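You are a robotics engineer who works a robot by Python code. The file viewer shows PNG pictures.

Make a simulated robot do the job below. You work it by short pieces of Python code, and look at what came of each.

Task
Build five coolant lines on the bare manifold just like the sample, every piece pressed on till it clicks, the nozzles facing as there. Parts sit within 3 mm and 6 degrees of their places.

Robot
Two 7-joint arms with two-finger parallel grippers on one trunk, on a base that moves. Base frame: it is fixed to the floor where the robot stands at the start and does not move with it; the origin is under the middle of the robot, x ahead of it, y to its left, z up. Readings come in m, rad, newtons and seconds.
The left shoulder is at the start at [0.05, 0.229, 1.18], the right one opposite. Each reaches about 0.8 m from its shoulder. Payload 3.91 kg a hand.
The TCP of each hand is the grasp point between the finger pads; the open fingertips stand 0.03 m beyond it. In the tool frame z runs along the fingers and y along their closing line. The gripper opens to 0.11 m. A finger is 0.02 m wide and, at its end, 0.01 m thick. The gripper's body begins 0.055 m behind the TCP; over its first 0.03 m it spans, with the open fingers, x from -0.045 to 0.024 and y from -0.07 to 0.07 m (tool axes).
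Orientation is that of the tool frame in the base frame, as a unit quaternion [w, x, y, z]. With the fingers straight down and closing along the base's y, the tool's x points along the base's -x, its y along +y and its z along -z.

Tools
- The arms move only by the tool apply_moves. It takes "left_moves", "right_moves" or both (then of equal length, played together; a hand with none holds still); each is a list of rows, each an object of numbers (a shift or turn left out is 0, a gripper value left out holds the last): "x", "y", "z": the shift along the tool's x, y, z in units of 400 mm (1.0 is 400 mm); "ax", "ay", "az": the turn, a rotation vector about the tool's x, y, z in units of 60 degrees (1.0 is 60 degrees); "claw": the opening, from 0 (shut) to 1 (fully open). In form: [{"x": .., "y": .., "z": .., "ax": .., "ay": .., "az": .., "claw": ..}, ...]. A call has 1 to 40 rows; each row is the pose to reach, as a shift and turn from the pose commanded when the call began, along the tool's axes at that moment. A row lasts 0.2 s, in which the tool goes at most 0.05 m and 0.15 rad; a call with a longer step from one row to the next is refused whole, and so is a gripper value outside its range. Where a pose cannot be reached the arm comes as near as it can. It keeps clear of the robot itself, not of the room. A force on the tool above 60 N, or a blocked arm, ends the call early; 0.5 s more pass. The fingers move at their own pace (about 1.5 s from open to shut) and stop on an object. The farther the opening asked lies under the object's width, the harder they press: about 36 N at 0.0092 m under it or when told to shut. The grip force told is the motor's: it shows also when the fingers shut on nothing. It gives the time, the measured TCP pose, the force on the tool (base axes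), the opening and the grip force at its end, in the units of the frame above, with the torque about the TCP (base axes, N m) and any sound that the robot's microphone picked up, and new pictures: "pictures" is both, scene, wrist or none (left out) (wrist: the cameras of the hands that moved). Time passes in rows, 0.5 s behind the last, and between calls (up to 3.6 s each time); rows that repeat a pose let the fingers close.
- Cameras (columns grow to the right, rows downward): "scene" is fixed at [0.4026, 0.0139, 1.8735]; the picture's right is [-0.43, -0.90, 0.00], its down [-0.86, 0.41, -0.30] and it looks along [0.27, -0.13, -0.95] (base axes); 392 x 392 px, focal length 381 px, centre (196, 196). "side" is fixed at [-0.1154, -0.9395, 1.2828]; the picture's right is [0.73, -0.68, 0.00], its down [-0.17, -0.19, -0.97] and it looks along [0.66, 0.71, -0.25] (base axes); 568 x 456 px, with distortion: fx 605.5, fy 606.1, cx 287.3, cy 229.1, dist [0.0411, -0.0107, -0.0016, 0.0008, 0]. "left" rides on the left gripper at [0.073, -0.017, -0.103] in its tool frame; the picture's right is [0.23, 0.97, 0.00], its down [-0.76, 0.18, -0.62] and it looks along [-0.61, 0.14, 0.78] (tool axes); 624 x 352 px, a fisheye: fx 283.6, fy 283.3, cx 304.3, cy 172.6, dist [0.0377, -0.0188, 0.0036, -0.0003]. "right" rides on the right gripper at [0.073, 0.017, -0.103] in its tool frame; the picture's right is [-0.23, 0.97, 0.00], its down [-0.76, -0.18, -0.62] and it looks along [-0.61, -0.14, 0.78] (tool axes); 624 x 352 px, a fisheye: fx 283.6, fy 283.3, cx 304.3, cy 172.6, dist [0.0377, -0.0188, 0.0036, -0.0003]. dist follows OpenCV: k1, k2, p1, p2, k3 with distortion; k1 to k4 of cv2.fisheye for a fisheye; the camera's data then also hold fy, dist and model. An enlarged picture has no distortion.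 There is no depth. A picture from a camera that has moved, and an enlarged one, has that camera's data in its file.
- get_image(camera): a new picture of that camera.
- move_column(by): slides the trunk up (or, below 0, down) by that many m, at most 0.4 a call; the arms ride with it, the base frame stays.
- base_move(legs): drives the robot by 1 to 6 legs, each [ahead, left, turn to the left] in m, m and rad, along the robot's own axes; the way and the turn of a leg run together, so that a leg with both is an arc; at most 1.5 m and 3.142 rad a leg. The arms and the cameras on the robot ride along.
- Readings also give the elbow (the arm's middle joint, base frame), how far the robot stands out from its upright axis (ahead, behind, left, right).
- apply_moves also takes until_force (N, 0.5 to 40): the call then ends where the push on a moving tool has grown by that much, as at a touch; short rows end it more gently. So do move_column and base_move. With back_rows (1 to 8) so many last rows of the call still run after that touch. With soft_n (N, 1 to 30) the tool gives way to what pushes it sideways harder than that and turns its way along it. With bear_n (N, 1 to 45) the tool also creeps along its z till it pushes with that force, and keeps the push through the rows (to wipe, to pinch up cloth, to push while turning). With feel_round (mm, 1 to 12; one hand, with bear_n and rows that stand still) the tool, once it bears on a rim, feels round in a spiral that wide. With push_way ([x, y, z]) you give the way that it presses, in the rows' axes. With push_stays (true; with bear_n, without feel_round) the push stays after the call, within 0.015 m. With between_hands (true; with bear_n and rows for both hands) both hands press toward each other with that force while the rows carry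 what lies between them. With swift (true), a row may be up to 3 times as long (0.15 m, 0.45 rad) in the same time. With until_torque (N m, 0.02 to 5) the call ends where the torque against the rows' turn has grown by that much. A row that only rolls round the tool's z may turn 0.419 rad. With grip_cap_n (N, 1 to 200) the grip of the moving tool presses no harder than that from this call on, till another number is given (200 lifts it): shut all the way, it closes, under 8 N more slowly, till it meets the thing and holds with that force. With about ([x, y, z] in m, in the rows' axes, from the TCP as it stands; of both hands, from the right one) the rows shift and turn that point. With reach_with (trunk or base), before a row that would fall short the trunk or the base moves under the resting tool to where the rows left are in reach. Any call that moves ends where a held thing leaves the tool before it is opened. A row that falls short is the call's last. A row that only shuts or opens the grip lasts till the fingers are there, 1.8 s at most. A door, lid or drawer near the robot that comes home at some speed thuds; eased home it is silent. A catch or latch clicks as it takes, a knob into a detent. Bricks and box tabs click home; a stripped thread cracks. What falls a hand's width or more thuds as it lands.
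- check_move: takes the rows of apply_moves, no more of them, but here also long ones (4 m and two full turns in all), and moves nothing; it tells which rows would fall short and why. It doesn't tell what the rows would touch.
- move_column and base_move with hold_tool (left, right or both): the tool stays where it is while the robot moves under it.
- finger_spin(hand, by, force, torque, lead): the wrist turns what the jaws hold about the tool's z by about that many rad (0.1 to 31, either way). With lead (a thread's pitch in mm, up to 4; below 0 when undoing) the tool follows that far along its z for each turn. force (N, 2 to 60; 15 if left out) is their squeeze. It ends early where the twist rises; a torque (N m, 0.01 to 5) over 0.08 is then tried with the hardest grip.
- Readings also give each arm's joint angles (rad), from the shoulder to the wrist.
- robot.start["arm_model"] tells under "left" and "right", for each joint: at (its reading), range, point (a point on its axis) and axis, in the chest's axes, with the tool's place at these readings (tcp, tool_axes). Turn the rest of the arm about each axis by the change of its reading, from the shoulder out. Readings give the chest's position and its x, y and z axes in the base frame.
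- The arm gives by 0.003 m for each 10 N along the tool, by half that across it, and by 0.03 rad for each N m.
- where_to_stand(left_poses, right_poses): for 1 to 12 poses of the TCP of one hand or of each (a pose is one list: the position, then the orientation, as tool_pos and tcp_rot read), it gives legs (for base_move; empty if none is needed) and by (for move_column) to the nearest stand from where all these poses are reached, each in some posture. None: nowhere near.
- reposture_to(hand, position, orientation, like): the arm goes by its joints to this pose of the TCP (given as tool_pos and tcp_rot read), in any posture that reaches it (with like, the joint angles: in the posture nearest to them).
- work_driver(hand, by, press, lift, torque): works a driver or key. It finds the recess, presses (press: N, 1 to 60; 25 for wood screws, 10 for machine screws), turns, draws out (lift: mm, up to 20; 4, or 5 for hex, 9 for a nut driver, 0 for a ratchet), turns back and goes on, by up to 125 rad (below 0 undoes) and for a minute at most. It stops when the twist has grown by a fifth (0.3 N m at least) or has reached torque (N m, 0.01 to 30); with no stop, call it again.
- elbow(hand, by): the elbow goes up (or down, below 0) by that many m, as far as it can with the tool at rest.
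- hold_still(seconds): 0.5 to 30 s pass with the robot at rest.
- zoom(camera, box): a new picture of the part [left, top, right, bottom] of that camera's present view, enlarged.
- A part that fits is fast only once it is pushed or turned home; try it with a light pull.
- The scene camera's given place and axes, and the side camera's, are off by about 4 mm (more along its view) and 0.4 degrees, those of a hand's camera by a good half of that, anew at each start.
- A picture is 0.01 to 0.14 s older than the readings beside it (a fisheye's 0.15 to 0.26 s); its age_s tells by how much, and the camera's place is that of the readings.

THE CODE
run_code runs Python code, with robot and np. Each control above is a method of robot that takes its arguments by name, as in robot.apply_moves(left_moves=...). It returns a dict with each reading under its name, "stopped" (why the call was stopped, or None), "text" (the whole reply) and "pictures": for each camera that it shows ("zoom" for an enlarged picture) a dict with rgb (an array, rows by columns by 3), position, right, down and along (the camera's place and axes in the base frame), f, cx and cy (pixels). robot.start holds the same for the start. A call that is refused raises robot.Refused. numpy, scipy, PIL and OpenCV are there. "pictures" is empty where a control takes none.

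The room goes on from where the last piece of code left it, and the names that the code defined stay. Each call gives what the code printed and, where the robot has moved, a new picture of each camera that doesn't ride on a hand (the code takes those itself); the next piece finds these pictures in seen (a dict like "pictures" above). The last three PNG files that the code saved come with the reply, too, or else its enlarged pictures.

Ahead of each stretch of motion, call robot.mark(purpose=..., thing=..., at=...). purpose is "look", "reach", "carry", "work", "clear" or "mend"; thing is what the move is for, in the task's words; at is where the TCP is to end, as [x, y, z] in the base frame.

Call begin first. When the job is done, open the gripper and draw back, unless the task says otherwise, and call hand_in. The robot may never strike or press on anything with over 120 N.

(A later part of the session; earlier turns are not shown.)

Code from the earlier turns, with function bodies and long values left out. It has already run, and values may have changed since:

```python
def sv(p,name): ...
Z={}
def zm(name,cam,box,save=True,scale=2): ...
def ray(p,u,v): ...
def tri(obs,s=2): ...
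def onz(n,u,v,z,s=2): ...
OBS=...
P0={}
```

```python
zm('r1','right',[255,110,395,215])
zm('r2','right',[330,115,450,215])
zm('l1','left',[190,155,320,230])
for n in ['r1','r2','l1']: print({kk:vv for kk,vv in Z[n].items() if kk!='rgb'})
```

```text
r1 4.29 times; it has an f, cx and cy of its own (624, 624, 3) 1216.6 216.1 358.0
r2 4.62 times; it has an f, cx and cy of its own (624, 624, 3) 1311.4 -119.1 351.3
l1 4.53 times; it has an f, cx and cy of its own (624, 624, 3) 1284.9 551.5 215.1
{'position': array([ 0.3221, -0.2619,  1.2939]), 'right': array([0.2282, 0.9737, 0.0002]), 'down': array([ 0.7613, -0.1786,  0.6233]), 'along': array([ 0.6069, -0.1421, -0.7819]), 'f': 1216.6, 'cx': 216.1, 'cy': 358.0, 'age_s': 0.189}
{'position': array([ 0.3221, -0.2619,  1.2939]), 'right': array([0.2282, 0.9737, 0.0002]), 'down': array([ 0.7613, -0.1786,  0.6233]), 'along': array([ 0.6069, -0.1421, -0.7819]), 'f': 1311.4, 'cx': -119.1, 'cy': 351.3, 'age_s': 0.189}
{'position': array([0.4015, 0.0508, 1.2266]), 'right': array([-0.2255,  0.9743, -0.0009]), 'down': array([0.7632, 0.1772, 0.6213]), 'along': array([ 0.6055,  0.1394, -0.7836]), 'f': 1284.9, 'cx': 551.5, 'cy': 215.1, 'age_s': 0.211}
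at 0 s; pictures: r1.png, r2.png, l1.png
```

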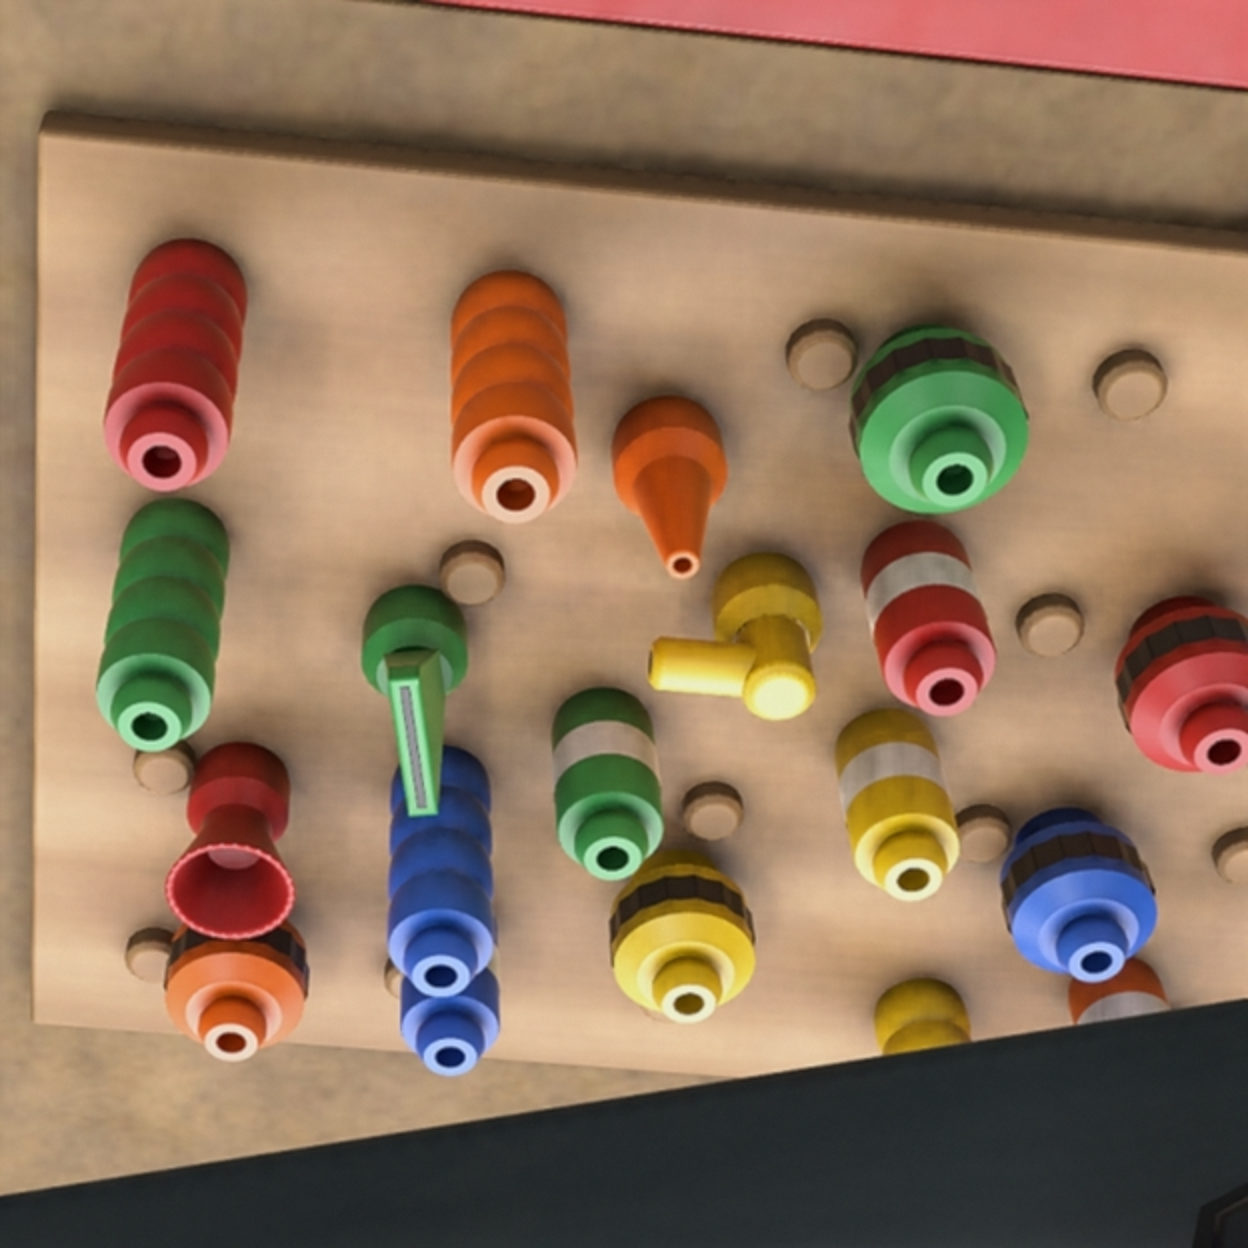

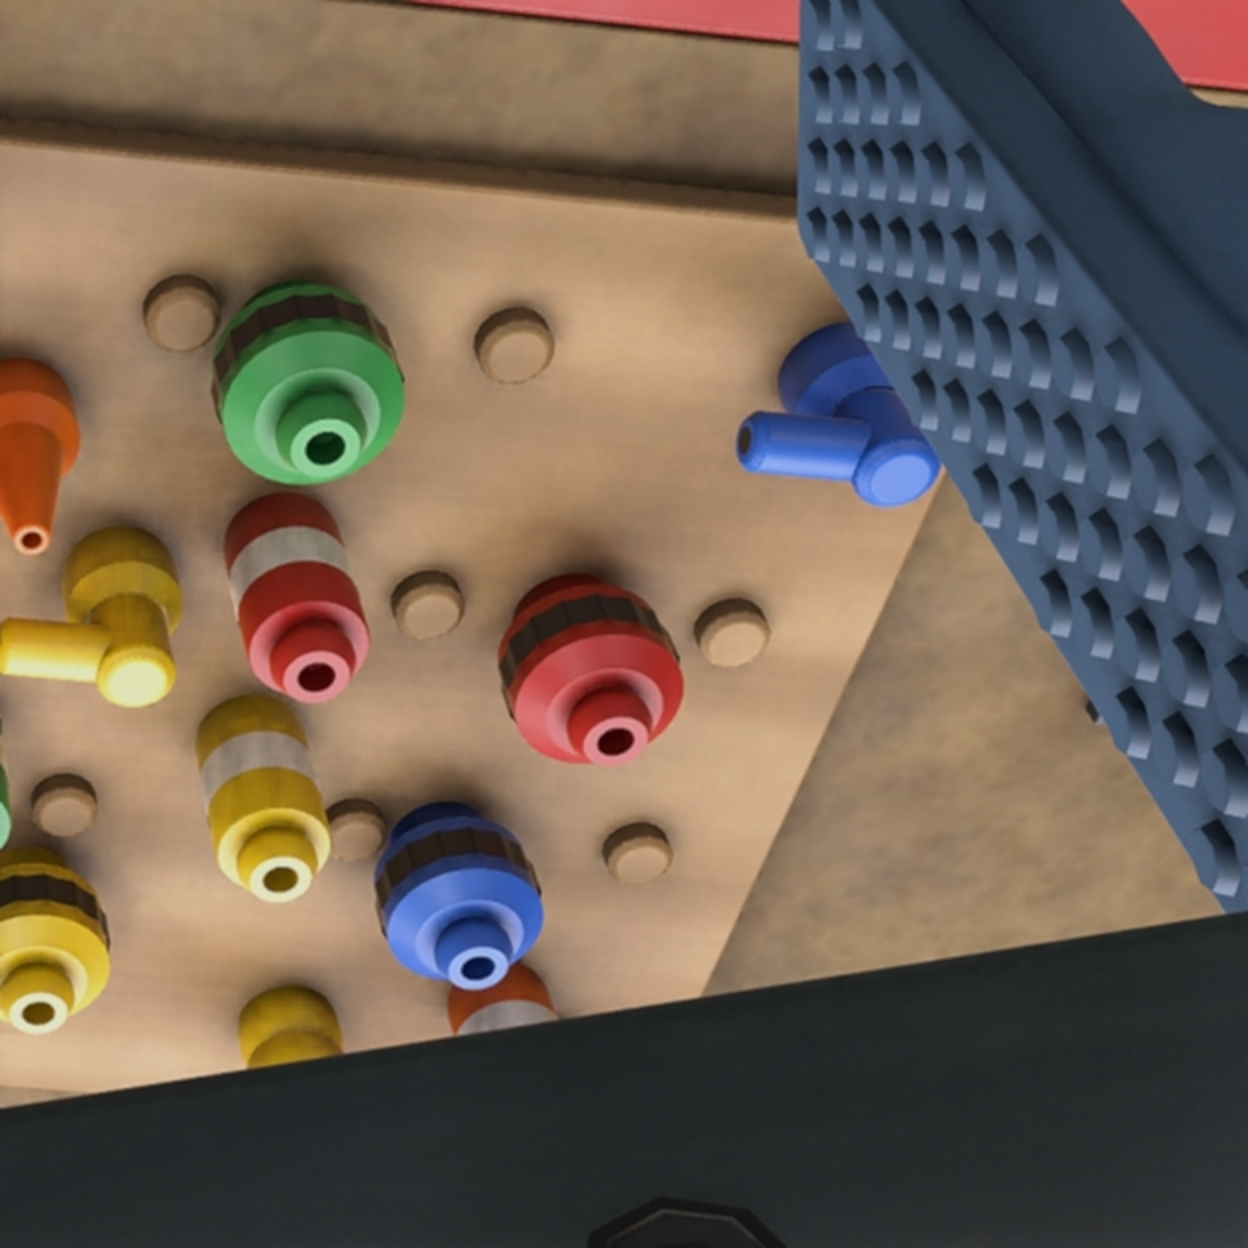

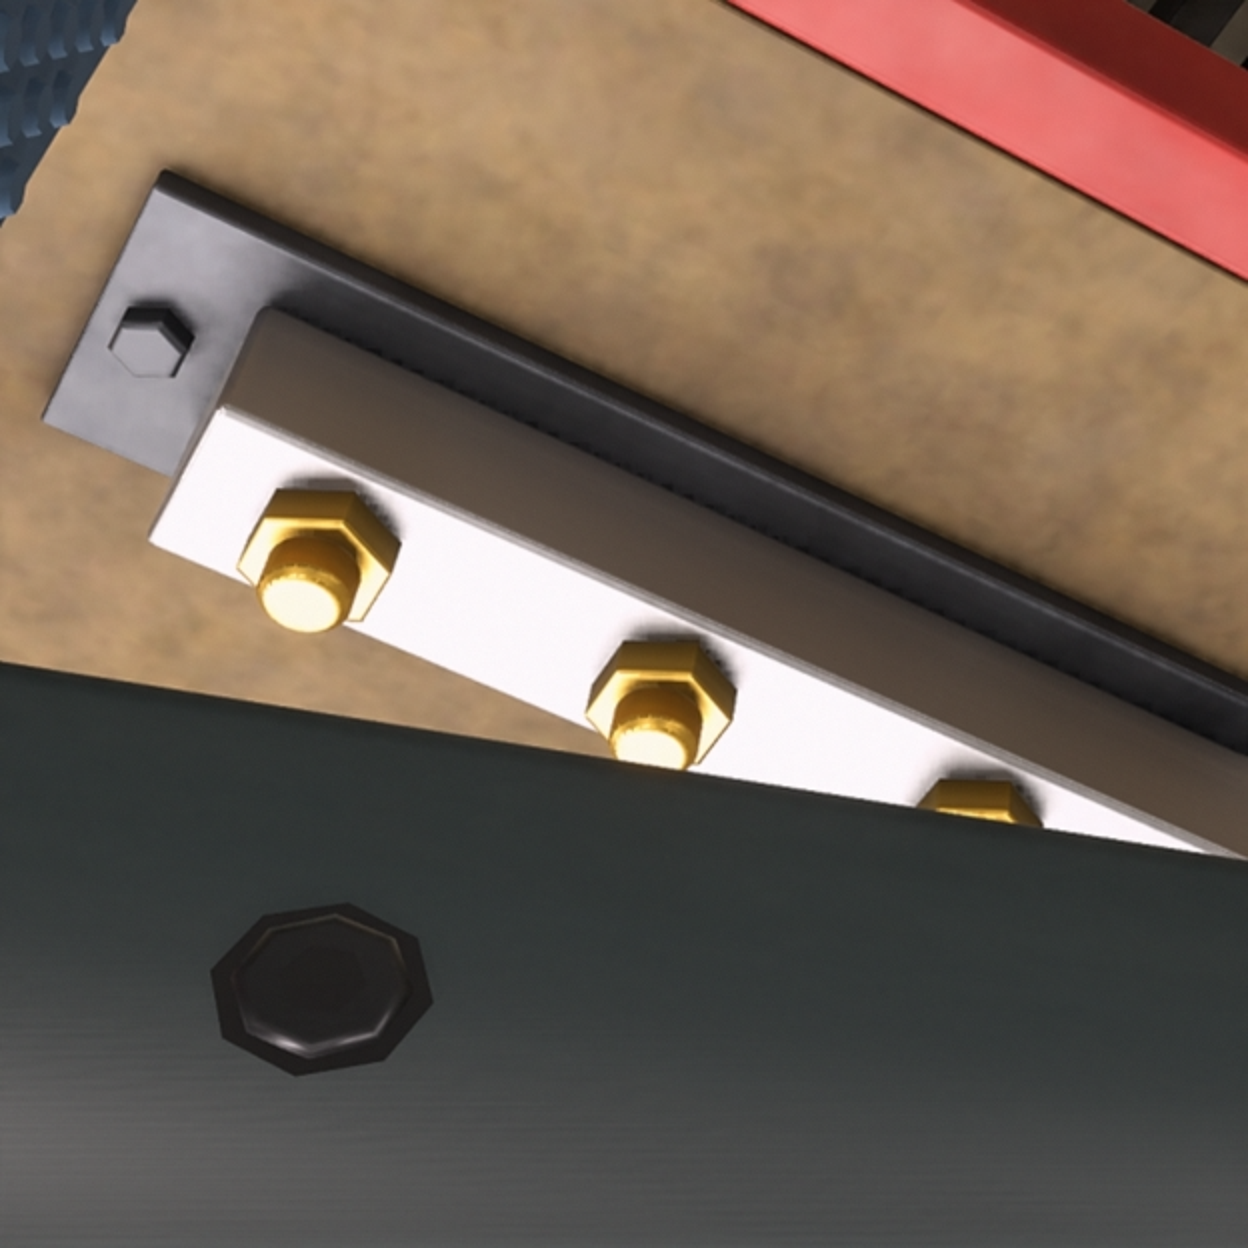

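```python
zm('l2','left',[10,40,150,170])
zm('lf1','left',[150,80,230,160])
zm('lf2','left',[380,120,460,200])
```

```text
l2 1.77 times; it has an f, cx and cy of its own (624, 624, 3) 500.6 923.1 522.6
lf1 6.23 times; it has an f, cx and cy of its own (624, 624, 3) 1765.7 1096.4 681.4
lf2 6.50 times; it has an f, cx and cy of its own (624, 624, 3) 1842.6 -503.1 404.0
at 0 s; pictures: l2.png, lf1.png, lf2.png
```

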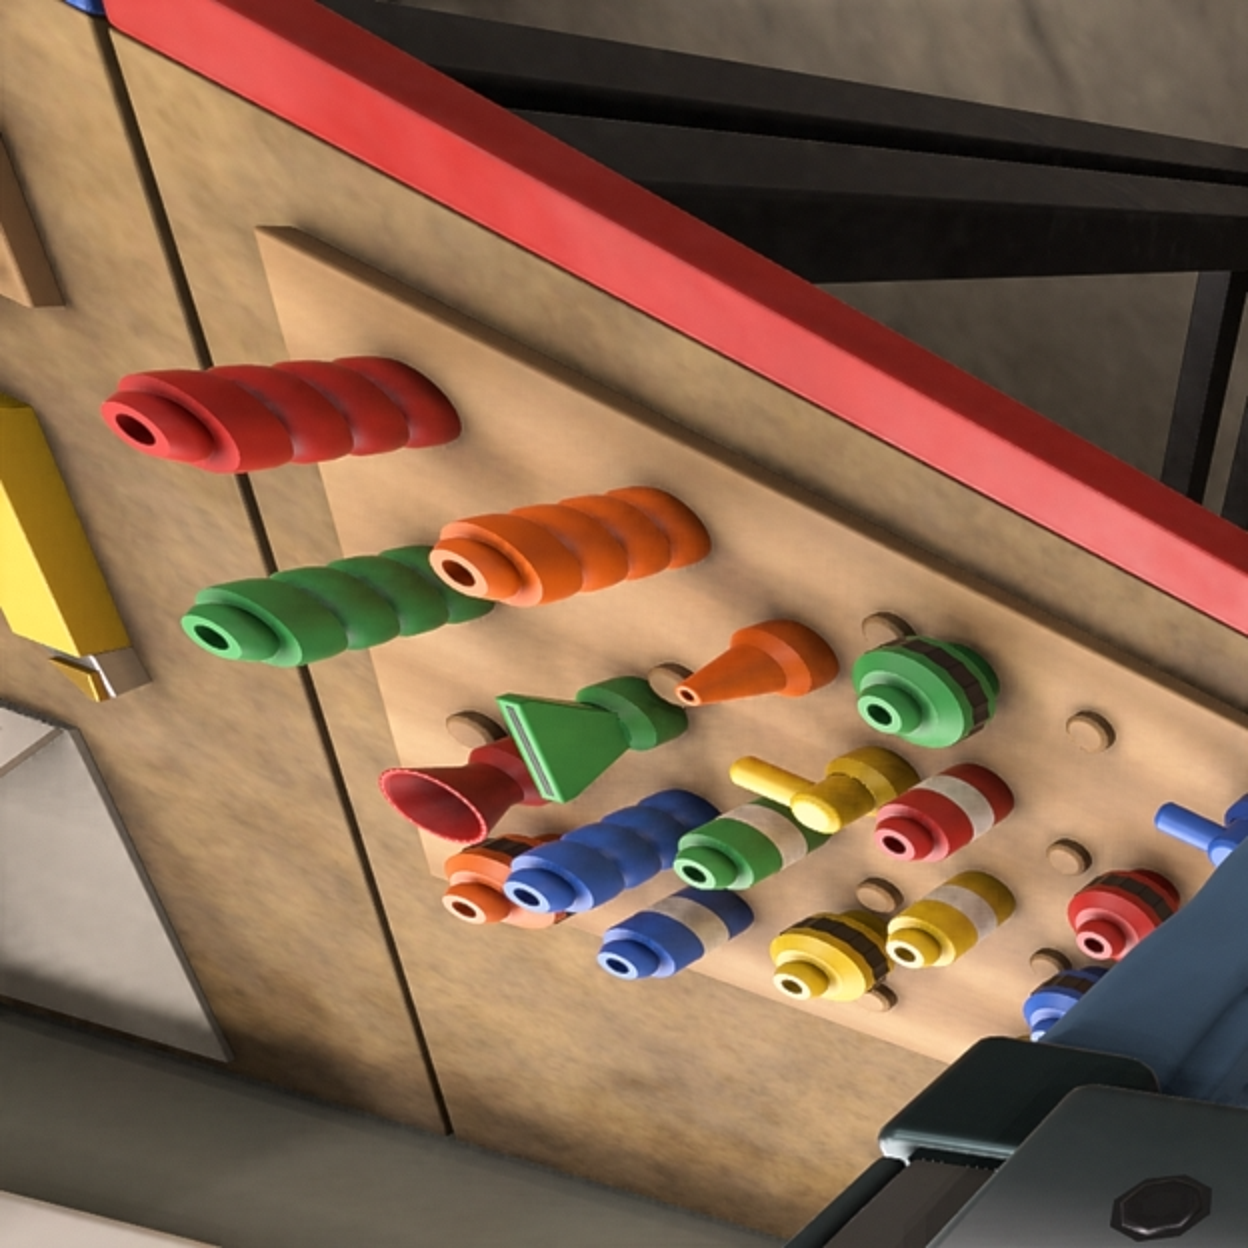

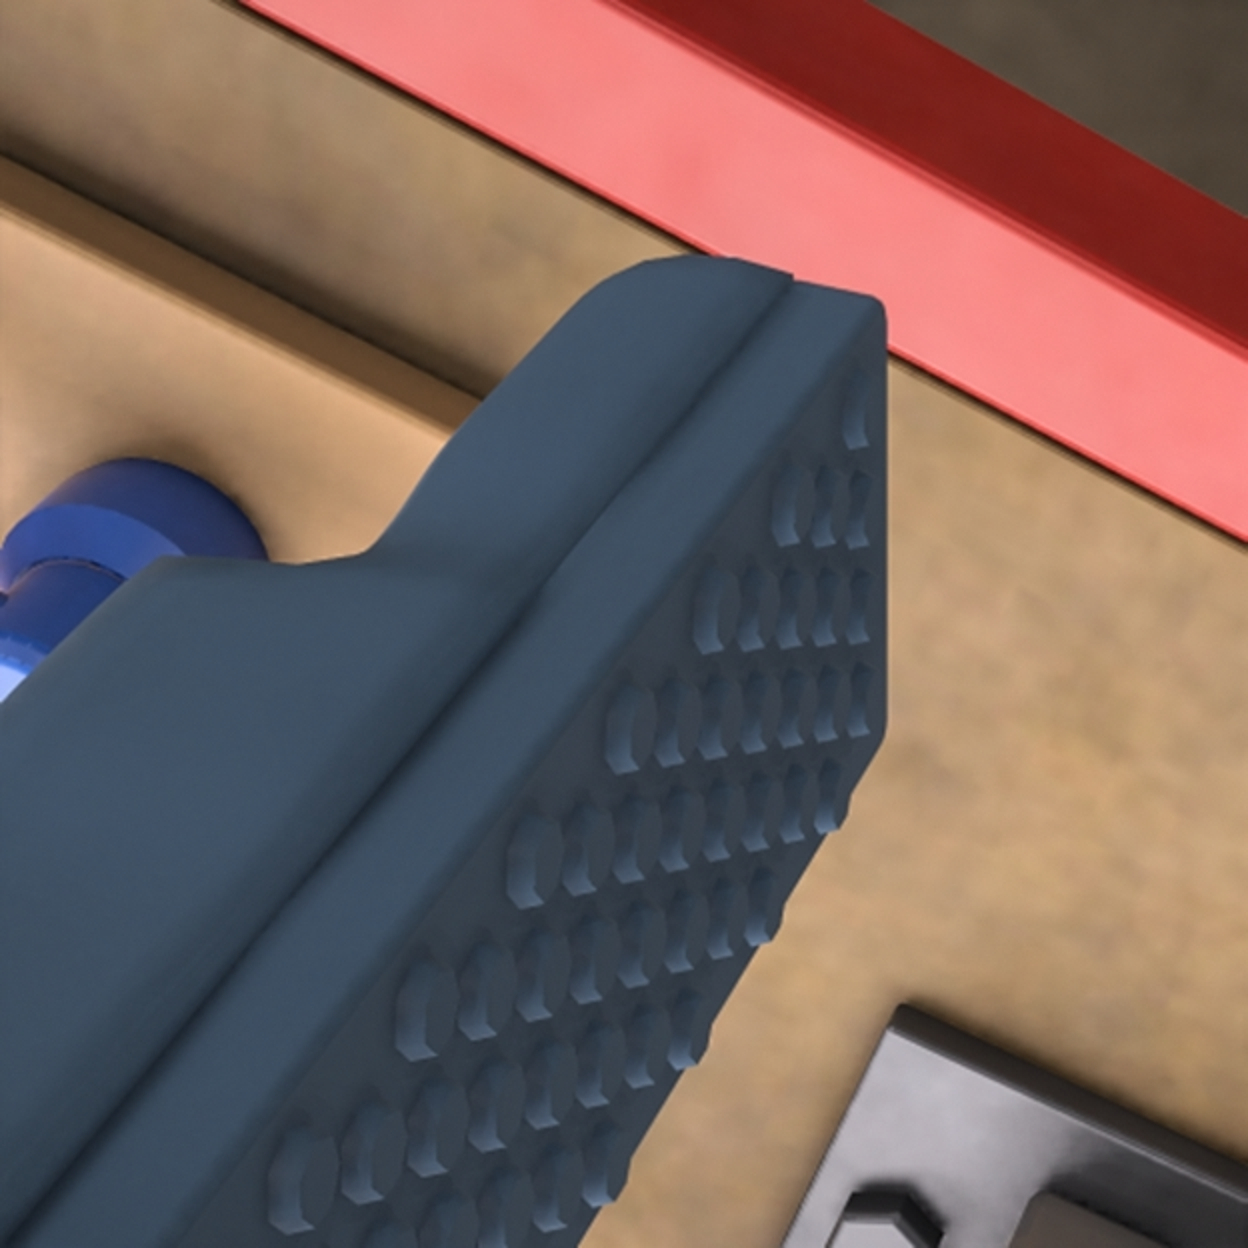

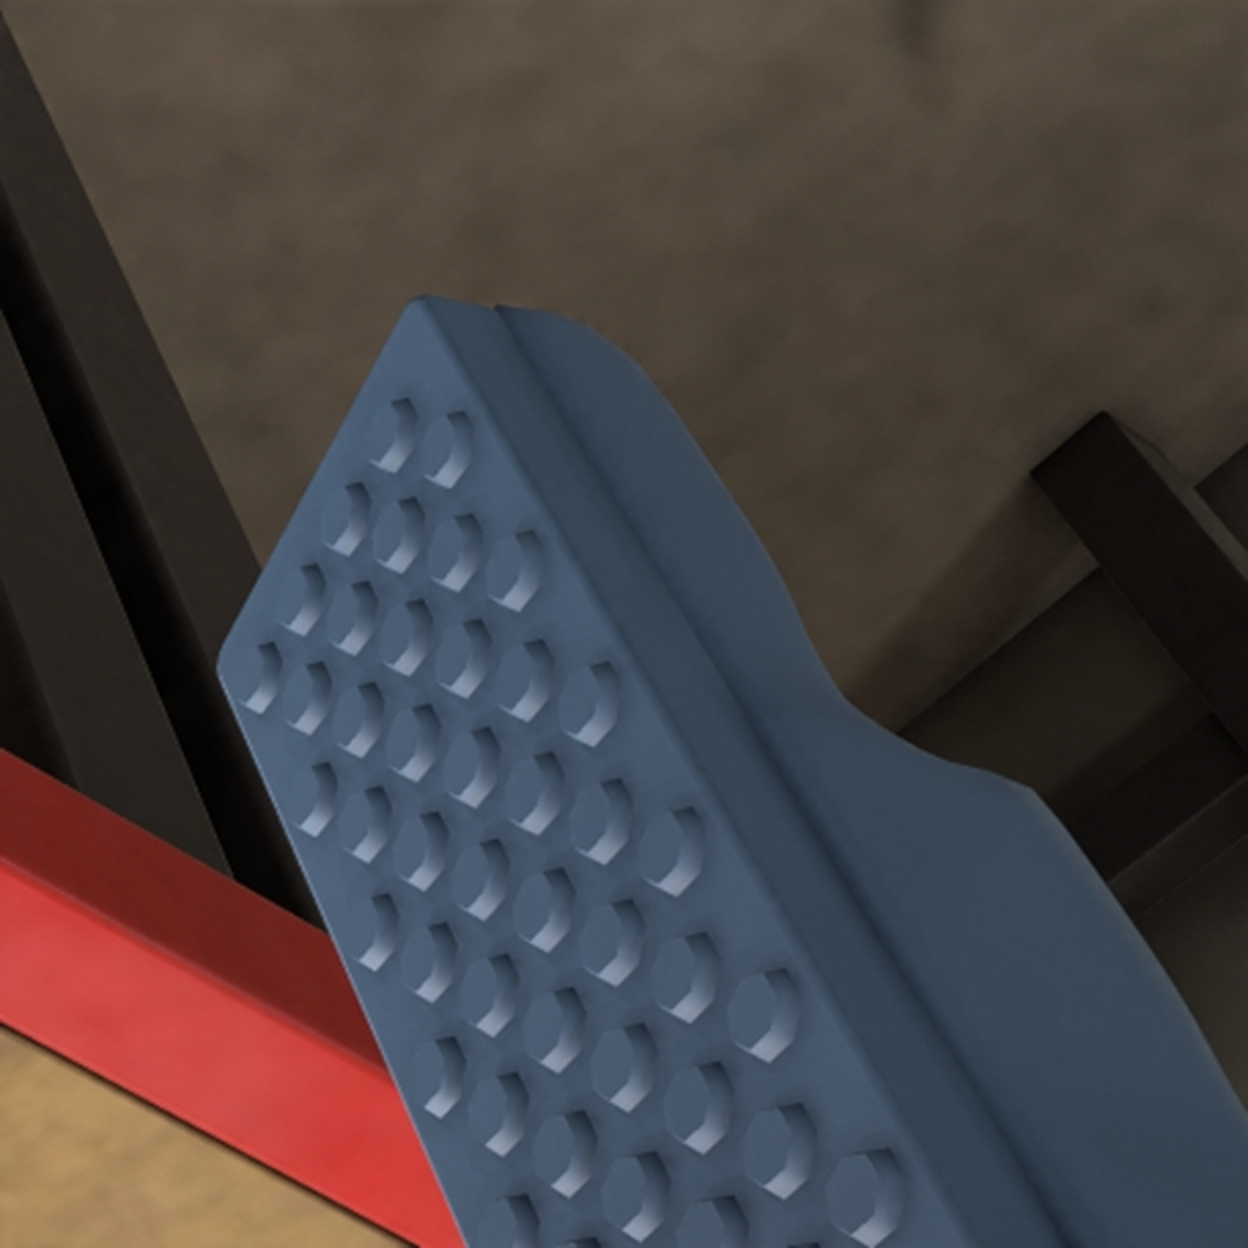

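```python
zm('g1','side',[108,108,202,184])
zm('g2','side',[180,96,274,172])
zm('base','scene',[140,292,340,392])
```

```text
g1 5.98 times; it has an f, cx and cy of its own (453, 568, 3) 3620.5 1072.6 720.8
g2 5.99 times; it has an f, cx and cy of its own (453, 568, 3) 3624.4 644.5 793.6
base 1.96 times; it has an f, cx and cy of its own (392, 392, 3) 746.1 109.8 7.8
at 0 s; pictures: g1.png, g2.png, base.png
```

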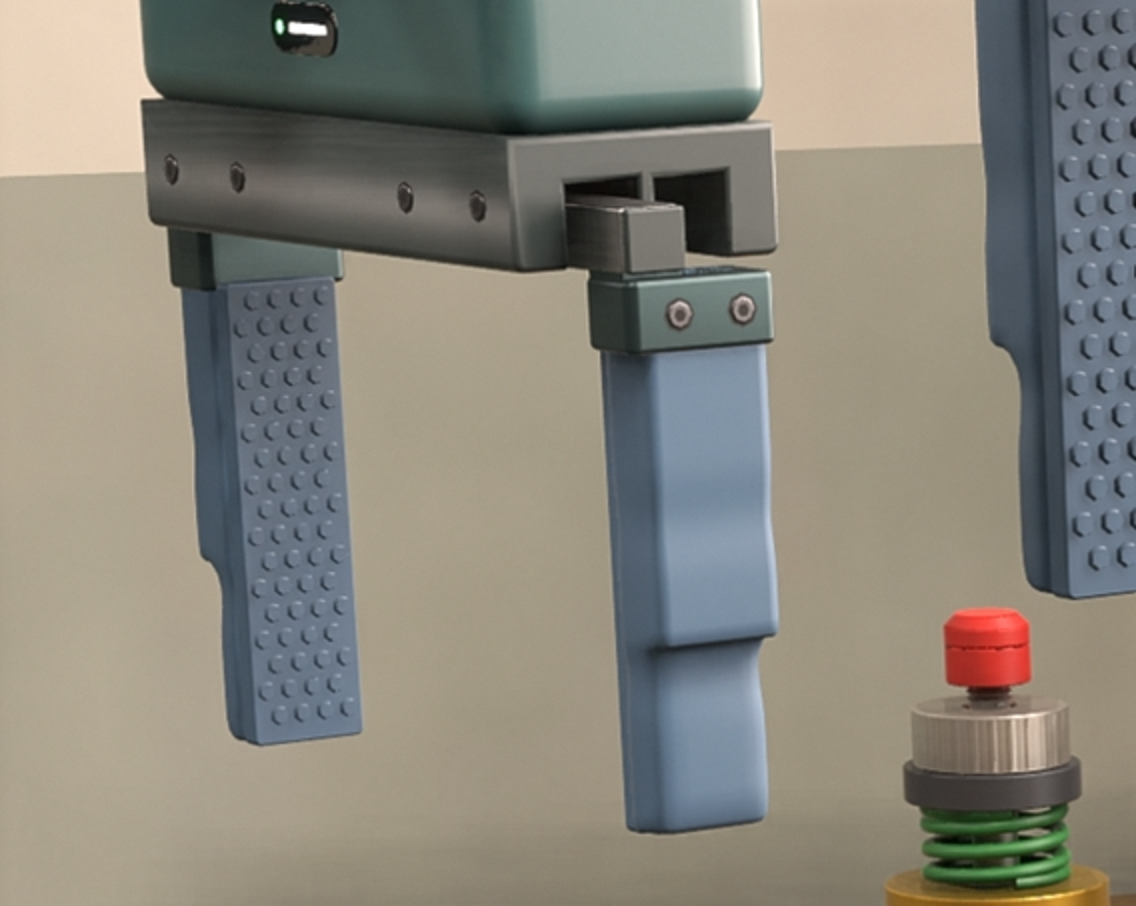

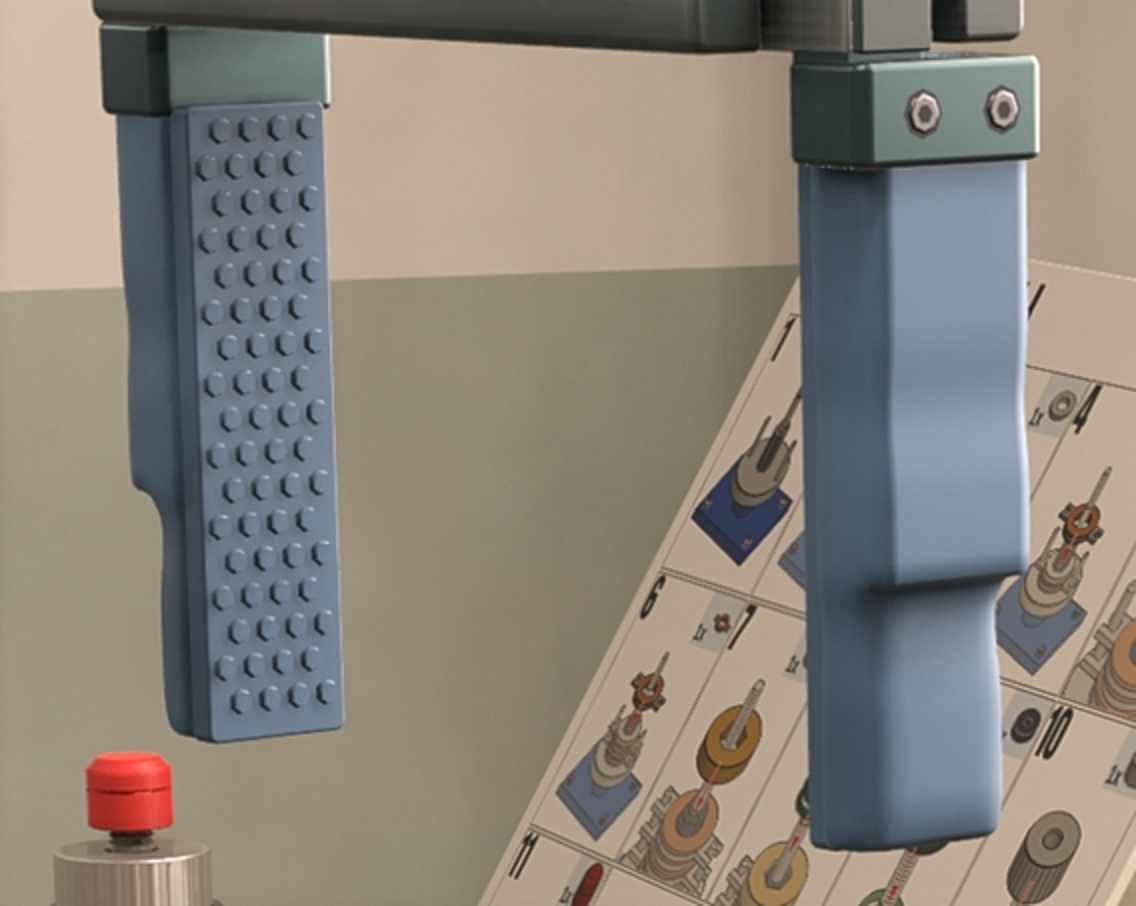

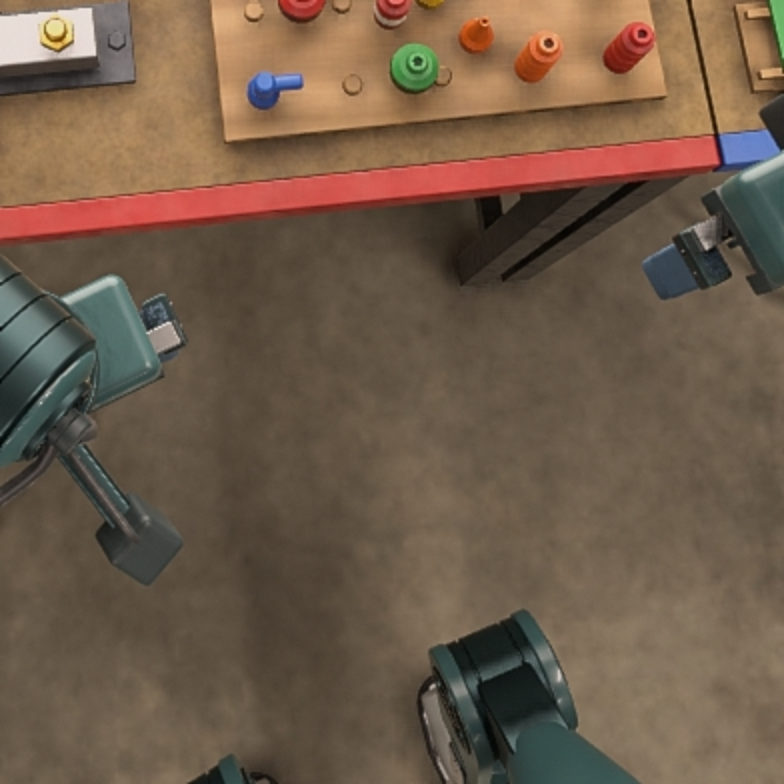

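```python
from scipy.spatial.transform import Rotation as Rot
from scipy.optimize import least_squares
def q2R(q): return Rot.from_quat([q[1],q[2],q[3],q[0]]).as_matrix()
def R2q(R):
    q=Rot.from_matrix(R).as_quat(); return [q[3],q[0],q[1],q[2]]
add={'r1':{'Rh':(161,461),'Oh':(516,494),'Gh':(149,726),'Gv':(954,480),'On':(682,564),'Rb':(946,690),'Rv':(1223,750),'Yn':(778,694),'Gb':(612,858),'Yb':(913,878),'Bv':(1097,961),'Yv':(689,1002),'Bh':(441,975),'Bb':(450,1055),'Ov':(231,1042),'Rn':(230,891),'Gn':(414,743)},
'r2':{'Bn':(900,478),'Rv':(615,741),'Bv':(478,968)},
'l1':{'st5':(303,604)},
'l2':{'Rh':(136,428),'Oh':(458,571),'Gh':(210,635),'Gv':(878,713),'On':(686,694),'Rb':(896,843),'Rv':(1094,941),'Gb':(693,871),'Yb':(907,950),'Yv':(792,985),'Bh':(526,894),'Bb':(617,963),'Ov':(464,907),'Rn':(434,805)},
'b4':{'On':(186,421)}}
for n,d in add.items():
    for k,(u,v) in d.items(): OBS.setdefault(k,[]).append((n,u,v))
P0['On']=tri(OBS['On'])[0]
CAM={}
for n in Z:
    pos=Z[n]['position']
    CAM[n]='scene' if pos[2]>1.8 else 'side' if pos[1]<-0.9 else 'left' if n in('l1','l2','lf1','lf2','h0left') else 'right'
S0=robot.start
TL=(np.array(S0['left_tool_pos']),q2R(S0['left_tcp_rot'])); TR=(np.array(S0['right_tool_pos']),q2R(S0['right_tcp_rot']))
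# finger obs: (img,u,v,toolpose,sx,sy,halfopen)
FO=[('g1',258,746,TL,1,1,.055),('g1',362,735,TL,-1,1,.055),('g1',627,831,TL,1,-1,.055),
    ('g2',213,745,TR,1,1,.055),('g2',346,729,TR,-1,1,.055),('g2',812,849,TR,1,-1,.055),
    ('lf1',887,298,TL,1,-1,.055),('lf1',887,740,TL,-1,-1,.055),('lf2',421,291,TL,1,1,.055),('lf2',214,668,TL,-1,1,.055)]
def camR(p): return np.array([p['right'],p['down'],p['along']]).T
def corrected(p,c):
    R=camR(p); U,_,Vt=np.linalg.svd(R); R=U@Vt
    return np.array(p['position'])+R@c[:3], R@Rot.from_rotvec(c[3:6]).as_matrix()
def proj(p,c,X):
    o,R=corrected(p,c); Y=(np.asarray(X)-o)@R
    return np.stack([p['cx']+p['f']*Y[...,0]/Y[...,2],p['cy']+p['f']*Y[...,1]/Y[...,2]],-1)
cams=['scene','side','left','right']; keys=list(OBS)
def unpack(x):
    C={c:x[6*i:6*i+6] for i,c in enumerate(cams)}; F=x[24:27]; P={k:x[27+3*i:30+3*i] for i,k in enumerate(keys)}
    return C,F,P
def res(x,verbose=False):
    C,F,P=unpack(x); r=[]
    for k in keys:
        for n,u,v in OBS[k]:
            e=(proj(Z[n],C[CAM[n]],P[k])*2-[u,v]); r+=list(e/1.0)
            if verbose and np.abs(e).max()>1.5: print(k,n,e)
    for n,u,v,T,sx,sy,h in FO:
        X=T[0]+T[1]@np.array([sx*F[0],sy*(h+F[1]),F[2]])
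        e=(proj(Z[n],C[CAM[n]],X)*2-[u,v]); r+=list(e/(4.0 if n[0]=='g' else 5))
        if verbose: print('finger',n,e)
    r+=[(F[0]-.01)/.0005,F[1]/.0005,(F[2]-.03)/.0005]
    for c in cams:
        s=1 if c in('scene','side') else .6
        r+=list(C[c][:3]/(np.array([.004,.004,.008])*s))+list(C[c][3:]/(.007*s))
    for grp in (['st1','st2','st3','st4','st5'],[c+'v' for c in 'BOGRY'],[c+'b' for c in 'BOGRY'],[c+'h' for c in 'BOGRY'],['Bn','Yn'],['sB','sY']):
        z=np.array([P[k][2] for k in grp]); r+=list((z-z.mean())/.0001)
    return np.array(r)
x0=np.concatenate([np.zeros(24),[.01,0,.03]]+[P0[k] for k in keys])
sol=least_squares(res,x0,x_scale=1e-3)
C,F,P=unpack(sol.x); res(sol.x,True); print(sol.cost, len(sol.fun),F)
for c in cams: print(c,C[c][:3]*1000,np.degrees(C[c][3:]))
cov=np.linalg.inv(sol.jac.T@sol.jac); sd=unpack(np.sqrt(np.diag(cov)))
for k in keys: print(k,P[k],sd[2][k]*1000)
```

```text
Rv l2 [-0.0024  2.3622]
Yb l2 [-1.5103  2.2188]
Gn r1 [0.085  3.0053]
finger g1 [-1.5949  0.7566]
finger g1 [ 1.6967 -1.476 ]
finger g1 [-0.8317  0.3344]
finger g2 [-0.6677 -0.4559]
finger g2 [ 0.2216 -0.2745]
finger g2 [ 0.2423 -0.4901]
finger lf1 [ 0.9954 -2.2719]
finger lf1 [ 0.5946 -0.8064]
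finger lf2 [-2.5835  1.9554]
finger lf2 [0.2803 0.5235]
43.14607896041607 263 [0.0098 0.0006 0.0299]
scene [ 4.0516 -0.7575  0.7981] [-0.3778  0.0302 -0.075 ]
side [-1.3537  0.8207  5.0162] [0.0791 0.2116 0.1331]
left [-1.6123 -0.2444  2.7911] [-0.109  -0.1432 -0.1018]
right [ 0.0316 -1.4299  0.6806] [-0.0732 -0.2421  0.015 ]
st1 [0.7958 0.2246 0.9126] [1.3902 0.6761 0.8843]
st2 [0.7745 0.1646 0.9126] [1.2601 0.5722 0.8823]
st3 [0.7532 0.1046 0.9126] [1.1353 0.5181 0.8801]
st4 [0.7318 0.0444 0.9126] [1.0157 0.5236 0.8778]
st5 [ 0.7107 -0.0154  0.9126] [0.8759 0.5396 0.8727]
Bn [ 0.6179 -0.1271  0.9063] [0.5932 0.7268 0.8638]
Rv [ 0.6641 -0.179   0.91  ] [0.6544 0.8943 0.8565]
Gv [ 0.5857 -0.2256  0.91  ] [0.5026 0.9431 0.8523]
Bv [ 0.7186 -0.2079  0.91  ] [0.7899 1.0301 0.8608]
Yv [ 0.711  -0.2968  0.91  ] [0.7459 1.2648 0.8612]
Ov [ 0.6996 -0.3992  0.91  ] [0.7312 1.5464 0.865 ]
Rb [ 0.6318 -0.2325  0.9149] [0.57   1.0056 0.8442]
Yb [ 0.6802 -0.2444  0.9149] [0.6725 1.0867 0.8473]
Ob [ 0.7692 -0.1991  0.9149] [0.9386 1.0646 0.8512]
Gb [ 0.6599 -0.3048  0.915 ] [0.6276 1.2345 0.8477]
Bb [ 0.7101 -0.351   0.9149] [0.7386 1.4173 0.8523]
Oh [ 0.5553 -0.3032  0.9329] [0.501  1.127  0.7994]
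Rh [ 0.5345 -0.3619  0.9329] [0.5542 1.2763 0.8029]
Gh [ 0.5907 -0.382   0.9329] [0.569  1.3858 0.8065]
Bh [ 0.6678 -0.3432  0.9329] [0.6414 1.3494 0.8071]
Yh [ 0.7659 -0.246   0.9329] [0.9001 1.187  0.8074]
Yn [ 0.6322 -0.2648  0.9063] [0.5968 1.0979 0.8645]
Gn [ 0.6235 -0.3383  0.9123] [0.5938 1.2956 0.8619]
Rn [ 0.6566 -0.387   0.9082] [0.6575 1.4677 0.879 ]
sB [1.019  0.1087 1.1304] [1.8838 0.7153 0.6869]
sO [0.9976 0.0487 1.1389] [1.7414 0.7585 0.7092]
sR [ 0.955  -0.0717  1.1329] [1.4643 0.9566 0.6879]
sY [ 0.9335 -0.1319  1.1303] [1.3424 1.0829 0.6789]
sBtip [0.9944 0.1176 1.1232] [1.8234 0.686  0.708 ]
sYtip [ 0.909  -0.1228  1.123 ] [1.2733 1.0339 0.6667]
On [ 0.59   -0.278   0.9146] [0.5428 1.0995 0.8837]
at 0 s; pictures: none, as the robot has not moved
```

```python
def cray(n,u,v,s=2):
    p=Z[n];o,R=corrected(p,C[CAM[n]]); d=R@np.array([(u/s-p['cx'])/p['f'],(v/s-p['cy'])/p['f'],1]); return o,d/np.linalg.norm(d)
def conz(n,u,v,z,s=2):
    o,d=cray(n,u,v,s); return o+d*(z-o[2])/d[2]
def sil(n,u,v,k):
    o,d=cray(n,u,v); a=P[k][:2]-o[:2]; t=a@d[:2]/(d[:2]@d[:2]); X=o+t*d
    return round(np.linalg.norm(X[:2]-P[k][:2])*1000,2), round(X[2],4)
def front(n,u,v,k,r):
    o,d=cray(n,u,v); a=P[k][:2]-o[:2]; t=(a@d[:2]/np.linalg.norm(d[:2])-r)/np.linalg.norm(d[:2]); return round((o+t*d)[2],4)
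print('Rh',[sil('p2',*a,'Rh') for a in [(369,400),(545,400),(397,356),(519,356),(411,322),(505,322),(365,530),(542,530),(362,740),(537,740)]])
print(' front',[front('p2',455,v,'Rh',r) for v,r in [(421,.012),(507,.0115),(608,.0115),(709,.0115),(807,.0105)]])
print('Gv',[sil('p1',*a,'Gv') for a in [(387,425),(603,425),(383,450),(608,450),(383,495),(608,495),(387,525),(601,525),(420,560),(570,560),(442,372),(548,372)]])
print(' front',[front('p1',495,v,'Gv',r) for v,r in [(458,.017),(484,.0175),(537,.0175),(563,.017),(616,.0105)]])
print('Ob',[sil('p3',*a,'Ob') for a in [(68,168),(207,168),(66,245),(206,245),(201,365)]],[front('p3',135,v,'Ob',r) for v,r in [(190,.012),(261,.012),(325,.012),(394,.011)]])
print('Bn',[sil('p1',*a,'Bn') for a in [(137,292),(278,292),(161,165),(253,165),(160,255),(139,360),(275,360)]],[front('p1',207,v,'Bn',r) for v,r in [(313,.012),(275,.008),(387,.011)]])
print('Rn',[sil('p3',*a,'Rn') for a in [(551,645),(756,645),(590,775),(704,775),(560,815),(728,815)]])
print('st5',[sil('m1',*a,'st5') for a in [(699,430),(784,430),(699,455),(784,455),(712,416),(770,416),(676,475),(809,452)]],[front('m1',735,v,'st5',r) for v,r in [(472,.0075),(486,.0125),(521,.0125)]])
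print('sample blue',[front('s1',228,v,'sB',r) for v,r in [(170,.008),(198,.012),(260,.012),(315,.012),(370,.012),(429,.012),(680,.011),(823,.011)]])
print('sample yel',[front('s2',868,v,'sY',r) for v,r in [(139,.011),(309,.012),(598,.011)]],[front('s1',888,v,'sY',r) for v,r in [(347,.012),(418,.012),(616,.011),(787,.012)]])
L=P['st1']-P['st5']; L/=np.linalg.norm(L); A=np.array([L[1],-L[0],0]); TH=np.arctan2(A[1],A[0]); print('TH',np.degrees(TH), np.linalg.norm(P['st1']-P['st5'])/4)
d=P['sB']-P['sY']; print('sample dir',np.degrees(np.arctan2(d[1],d[0]))-90)
for a in 'BY':
    d=P['s'+a+'tip']-P['s'+a]; print(a,np.degrees(np.arctan2(d[1],d[0])-TH),np.linalg.norm(d[:2]))
def ctri(obs):
    A_=np.zeros((3,3));b=np.zeros(3)
    for n,u,v in obs:
        o,d=cray(n,u,v);M=np.eye(3)-np.outer(d,d);A_+=M;b+=M@o
    return np.linalg.solve(A_,b)
for k,obs in [('Bn',[('p1',271,252),('r2',745,440)]),('Yn',[('p1',992,463),('r1',652,663)])]:
    d=ctri(obs)-P[k]; print(k,d,np.degrees(np.arctan2(d[1],d[0])-TH))
for n,a,b,z in [('b4',(324,122),(376,248),P['Gn'][2]),('r1',(405,685),(422,808),P['Gn'][2]),('s3',(303,220),(378,215),1.137)]:
    d=conz(n,*a,z)-conz(n,*b,z); print('Gn',n,np.degrees(np.arctan2(d[1],d[0])-TH),np.linalg.norm(d))
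def al(X): return np.array([X@A,X@L,X[2]])
for k in keys: print(k,al(P[k]))
print('edge',al(conz('base',0,240,.853)),al(conz('base',720,168,.853)),'leg',al(conz('base',462,283,0.)),al(conz('base',520,280,0.)))
print('wheel',conz('base',522,612,.1),conz('base',432,652,.1),conz('base',232,758,.1))
```

```text
Rh [(np.float64(11.2), np.float64(0.922)), (np.float64(11.2), np.float64(0.9228)), (np.float64(7.73), np.float64(0.9282)), (np.float64(7.77), np.float64(0.9287)), (np.float64(6.03), np.float64(0.9328)), (np.float64(5.89), np.float64(0.9332)), (np.float64(11.41), np.float64(0.9041)), (np.float64(11.22), np.float64(0.9049)), (np.float64(11.32), np.float64(0.8748)), (np.float64(11.24), np.float64(0.8757))]
 front [np.float64(0.9245), np.float64(0.9126), np.float64(0.8988), np.float64(0.8849), np.float64(0.8708)]
Gv [(np.float64(15.92), np.float64(0.8966)), (np.float64(15.74), np.float64(0.8968)), (np.float64(16.51), np.float64(0.8927)), (np.float64(16.5), np.float64(0.8929)), (np.float64(16.51), np.float64(0.8856)), (np.float64(16.56), np.float64(0.8858)), (np.float64(15.92), np.float64(0.8809)), (np.float64(15.56), np.float64(0.8811)), (np.float64(11.06), np.float64(0.8753)), (np.float64(11.04), np.float64(0.8755)), (np.float64(7.87), np.float64(0.9048)), (np.float64(7.64), np.float64(0.9049))]
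 front [np.float64(0.898), np.float64(0.8942), np.float64(0.8861), np.float64(0.8818), np.float64(0.8709)]
Ob [(np.float64(11.35), np.float64(0.9064)), (np.float64(11.52), np.float64(0.9072)), (np.float64(11.35), np.float64(0.8929)), (np.float64(11.75), np.float64(0.8938)), (np.float64(11.55), np.float64(0.8727))] [np.float64(0.9069), np.float64(0.8946), np.float64(0.8835), np.float64(0.8711)]
Bn [(np.float64(11.15), np.float64(0.8832)), (np.float64(11.35), np.float64(0.883)), (np.float64(7.14), np.float64(0.9045)), (np.float64(7.47), np.float64(0.9044)), (np.float64(7.43), np.float64(0.8894)), (np.float64(10.93), np.float64(0.8717)), (np.float64(10.83), np.float64(0.8715))] [np.float64(0.8839), np.float64(0.8889), np.float64(0.8711)]
Rn [(np.float64(13.85), np.float64(0.9071)), (np.float64(13.71), np.float64(0.9092)), (np.float64(7.78), np.float64(0.8884)), (np.float64(7.63), np.float64(0.8896)), (np.float64(11.6), np.float64(0.8822)), (np.float64(11.14), np.float64(0.884))]
st5 [(np.float64(7.63), np.float64(0.91)), (np.float64(7.51), np.float64(0.9099)), (np.float64(7.68), np.float64(0.9054)), (np.float64(7.48), np.float64(0.9052)), (np.float64(5.29), np.float64(0.9126)), (np.float64(5.04), np.float64(0.9125)), (np.float64(11.82), np.float64(0.9017)), (np.float64(11.95), np.float64(0.9058))] [np.float64(0.9044), np.float64(0.9034), np.float64(0.8969)]
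sample blue [np.float64(1.1137), np.float64(1.1082), np.float64(1.0953), np.float64(1.0837), np.float64(1.0721), np.float64(1.0596), np.float64(1.0057), np.float64(0.9746)]
sample yel [np.float64(1.0594), np.float64(1.0284), np.float64(0.9743)] [np.float64(1.108), np.float64(1.0953), np.float64(1.0593), np.float64(1.0282)]
TH -19.529449054434256 0.06365311726483053
sample dir -19.565485864320237
B 179.71543066116965 0.026132914120056895
Y 179.2012762112734 0.026044190887521017
Bn [-0.0085 -0.0244 -0.008 ] -89.62503423616374
Yn [-0.008  -0.0239 -0.008 ] -89.00671159426852
Gn b4 12.094397419443917 0.031810842473663156
Gn r1 192.0057005835949 0.03230883338186039
Gn s3 88.61578979963359 0.03228651236262376
st1 [0.6749 0.4776 0.9126]
st2 [0.6749 0.4139 0.9126]
st3 [0.6749 0.3503 0.9126]
st4 [0.6749 0.2863 0.9126]
st5 [0.6749 0.223  0.9126]
Bn [0.6249 0.0866 0.9063]
Rv [0.6858 0.0532 0.91  ]
Gv [ 0.6274 -0.017   0.91  ]
Bv [0.7468 0.0442 0.91  ]
Yv [ 0.7693 -0.0422  0.91  ]
Ov [ 0.7928 -0.1425  0.91  ]
Rb [ 0.6732 -0.0081  0.9149]
Yb [ 0.7228 -0.003   0.9149]
Ob [0.7915 0.0694 0.9149]
Gb [ 0.7238 -0.0668  0.915 ]
Bb [ 0.7866 -0.0936  0.9149]
Oh [ 0.6248 -0.1003  0.9329]
Rh [ 0.6248 -0.1625  0.9329]
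Gh [ 0.6844 -0.1627  0.9329]
Bh [ 0.7441 -0.1004  0.9329]
Yh [0.8041 0.0241 0.9329]
Yn [ 0.6844 -0.0383  0.9063]
Gn [ 0.7008 -0.1105  0.9123]
Rn [ 0.7482 -0.1454  0.9082]
sB [0.924  0.4429 1.1304]
sO [0.9239 0.3792 1.1389]
sR [0.924  0.2516 1.1329]
sY [0.9239 0.1876 1.1303]
sBtip [0.8979 0.4431 1.1232]
sYtip [0.8978 0.188  1.123 ]
On [ 0.649  -0.0649  0.9146]
edge [0.5459 0.2758 0.853 ] [ 0.5445 -0.2241  0.853 ] leg [ 0.5759 -0.1824  0.    ] [ 0.5721 -0.2548  0.    ]
wheel [ 0.1302 -0.2335  0.1   ] [ 0.1368 -0.1244  0.1   ] [0.1359 0.1196 0.1   ]
at 0 s; pictures: none, as the robot has not moved
```

```python
print(ctri([('p1',539,607),('b3',676,513)]),ctri([('p2',613,480),('b4',283,312)]))
ZB=0.8705
pegs=[conz(n,u,v,0.877) for n,u,v in [('b1',96,236),('b1',611,188),('b1',646,420),('b1',386,444),('b1',123,470),('b1',151,711),('b1',418,684),('b3',404,541),('b3',676,513),('b4',283,312),('b2',527,370),('b2',483,138)]]
pegs.append(conz('r1',412,975,0.877))
H={'h':.0536,'b':.0357,'v':.031}
LINES={'B':'vhbn','O':'bvhn','G':'hbvn','R':'vbhn','Y':'hvbn'}
NOZ={'Bn':-89.6,'Yn':-89.3,'Gn':12.0}
def obst(k):
    # list of (a,l,r,ztop) circles in table coordinates
    a,l,_=al(P[k]); t=k[1]
    if t=='h': return [(a,l,.0114,.0536),(a,l,.0078,.0625)]
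    if t=='b': return [(a,l,.0115,.0357),(a,l,.0078,.0445)]
    if t=='v': return [(a,l,.0166,.027),(a,l,.0078,.04)]
    o=[(a,l,.0114,.016)]
    if k in('Bn','Yn'):
        th=np.radians(NOZ[k]); o+=[(a,l,.0075,.036)]+[(a+s*np.cos(th),l+s*np.sin(th),.0052,.033) for s in (.01,.016,.022)]
    if k=='Gn':
        th=np.radians(NOZ[k]); o+=[(a+s*np.cos(th),l+s*np.sin(th),.005,.042) for s in np.linspace(-.015,.015,7)]
    if k=='Rn': o+=[(a,l,.014,.038)]
    if k=='On': o+=[(a,l,.007,.044)]
    return o
def clearance(k,psi,left,op,tip):
    a,l,_=al(P[k]); c,s=np.cos(np.radians(psi)),np.sin(np.radians(psi)); best=(1,None)
    ob=[(o,j) for j in left if j!=k for o in obst(j)]+[((al(p)[0],al(p)[1],.0072,.0075),'peg') for p in pegs]
    for (oa,ol,r,zt),j in ob:
        x=(oa-a)*c+(ol-l)*s; y=abs(-(oa-a)*s+(ol-l)*c)
        for z0,th in ((tip,.010),(tip+.029,.0155)):
            if zt<z0-.002: continue
            dx=max(abs(x)-.01,0); dy=max(op/2-y,y-op/2-th,0); d=np.hypot(dx,dy)-r
            if d<best[0]: best=(d,j)
    return best
left=[c+t for c in 'BOGRY' for t in 'vhbn']
psis=list(range(-20,161,10)); print('    ',' '.join('%3d'%p for p in psis))
for lay in range(4):
    for c in 'BOGRY':
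        k=c+LINES[c][lay]; op=.041 if k[1]=='v' else .036 if k=='Rn' else .031; tip=.003 if k[1]=='n' else .01
        print(k,' ',' '.join('%3d'%min(99,round(clearance(k,p,left,op,tip)[0]*1000)) for p in psis)); left.remove(k)
def Rtool(psi): return Rot.from_euler('z',TH+np.radians(psi)).as_matrix()@np.diag([-1.,1,-1])
poses=[list(P[k][:2])+[z]+R2q(Rtool(ps)) for k,z,ps in [('st1',.94,0),('st1',1.12,0),('st5',.94,0),('Ov',.905,45),('Rh',.905,0),('Bn',.905,90),('Yh',.905,45),('Gh',.905,0),('Ov',1.0,45)]]
print(robot.where_to_stand(left_poses=poses)['text'])
```

```text
[ 0.5758 -0.2446  0.8765] [ 0.6115 -0.3227  0.8763]
     -20 -10   0  10  20  30  40  50  60  70  80  90 100 110 120 130 140 150 160
Bv     9   8  10  13  18  20  15  12  12  13  13   9   6   7   8   7   7   9   9
Ob     7   4   3   4   4   3   4   7  12  17  21  24  27  27  24  21  17  12   7
Gh    11  13  13  12  12  14  18  20  17  16  16  17  16  16  17  17  16  13  11
Rv    18  19  18  18  21  23  23  22  24  25  26  25  25  26  27  23  20  18  18
Yh    32  31  31  33  35  39  43  46  49  48  45  40  37  34  32  31  31  33  32
Bh     0  -1   0  -1  -1  -1   0  -1   1   1  -3  -5  -5  -5  -5  -2   2   3   0
Ov     7   4   5   5   4   5   8   7   1  -5  -6  -5  -6  -7  -3   2   8  10   7
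Gb     5   5   5   4   8  10  10   8   7   8   9   8   7   8  10   9   6   4   5
Rb    -1  -5  -6  -5  -5  -5  -6  -5  -1   3   3   4   5   4   3   3   6   3  -1
Yv    15  12   9  10  10   9  10  13  16  16  19  22  26  31  33  29  25  20  15
Bb    18  19  21  25  30  35  39  42  39  36  34  28  24  20  18  18  19  19  18
Oh     4   4   6   9  14  17  20  23  24  21  18  14  10   6   4   3   5   5   4
Gv    16  12  10   8   9   9   8  10  13  17  18  17  19  22  26  30  26  21  16
Rh    42  45  49  54  59  63  65  62  58  53  48  44  42  41  42  42  41  41  42
Yb    14  15  19  23  27  30  33  31  28  25  21  17  14  13  14  15  15  14  14
Bn    28  29  30  28  28  28  30  27  25  24  25  26  25  24  25  27  30  28  28
On     7  10   8   4   2   3   4   4   2   1  -2  -1   0  -1  -1   0   3   5   7
Gn     8   4   1  -2  -5  -7  -7  -7  -7  -7  -7  -6  -3   0   3   6   9  11   8
Rn    -7  -6  -6  -5  -3   0   3   6   9  12  10   7   4   1  -2  -4  -5  -6  -7
Yn    27  28  28  27  27  27  29  27  25  24  25  26  25  24  25  26  29  27  27
legs: [[0.225, -0.075, 0.0], [0.0, 0.0, -1.047]]
by: 0.0
at 0 s; pictures: scene, side
```

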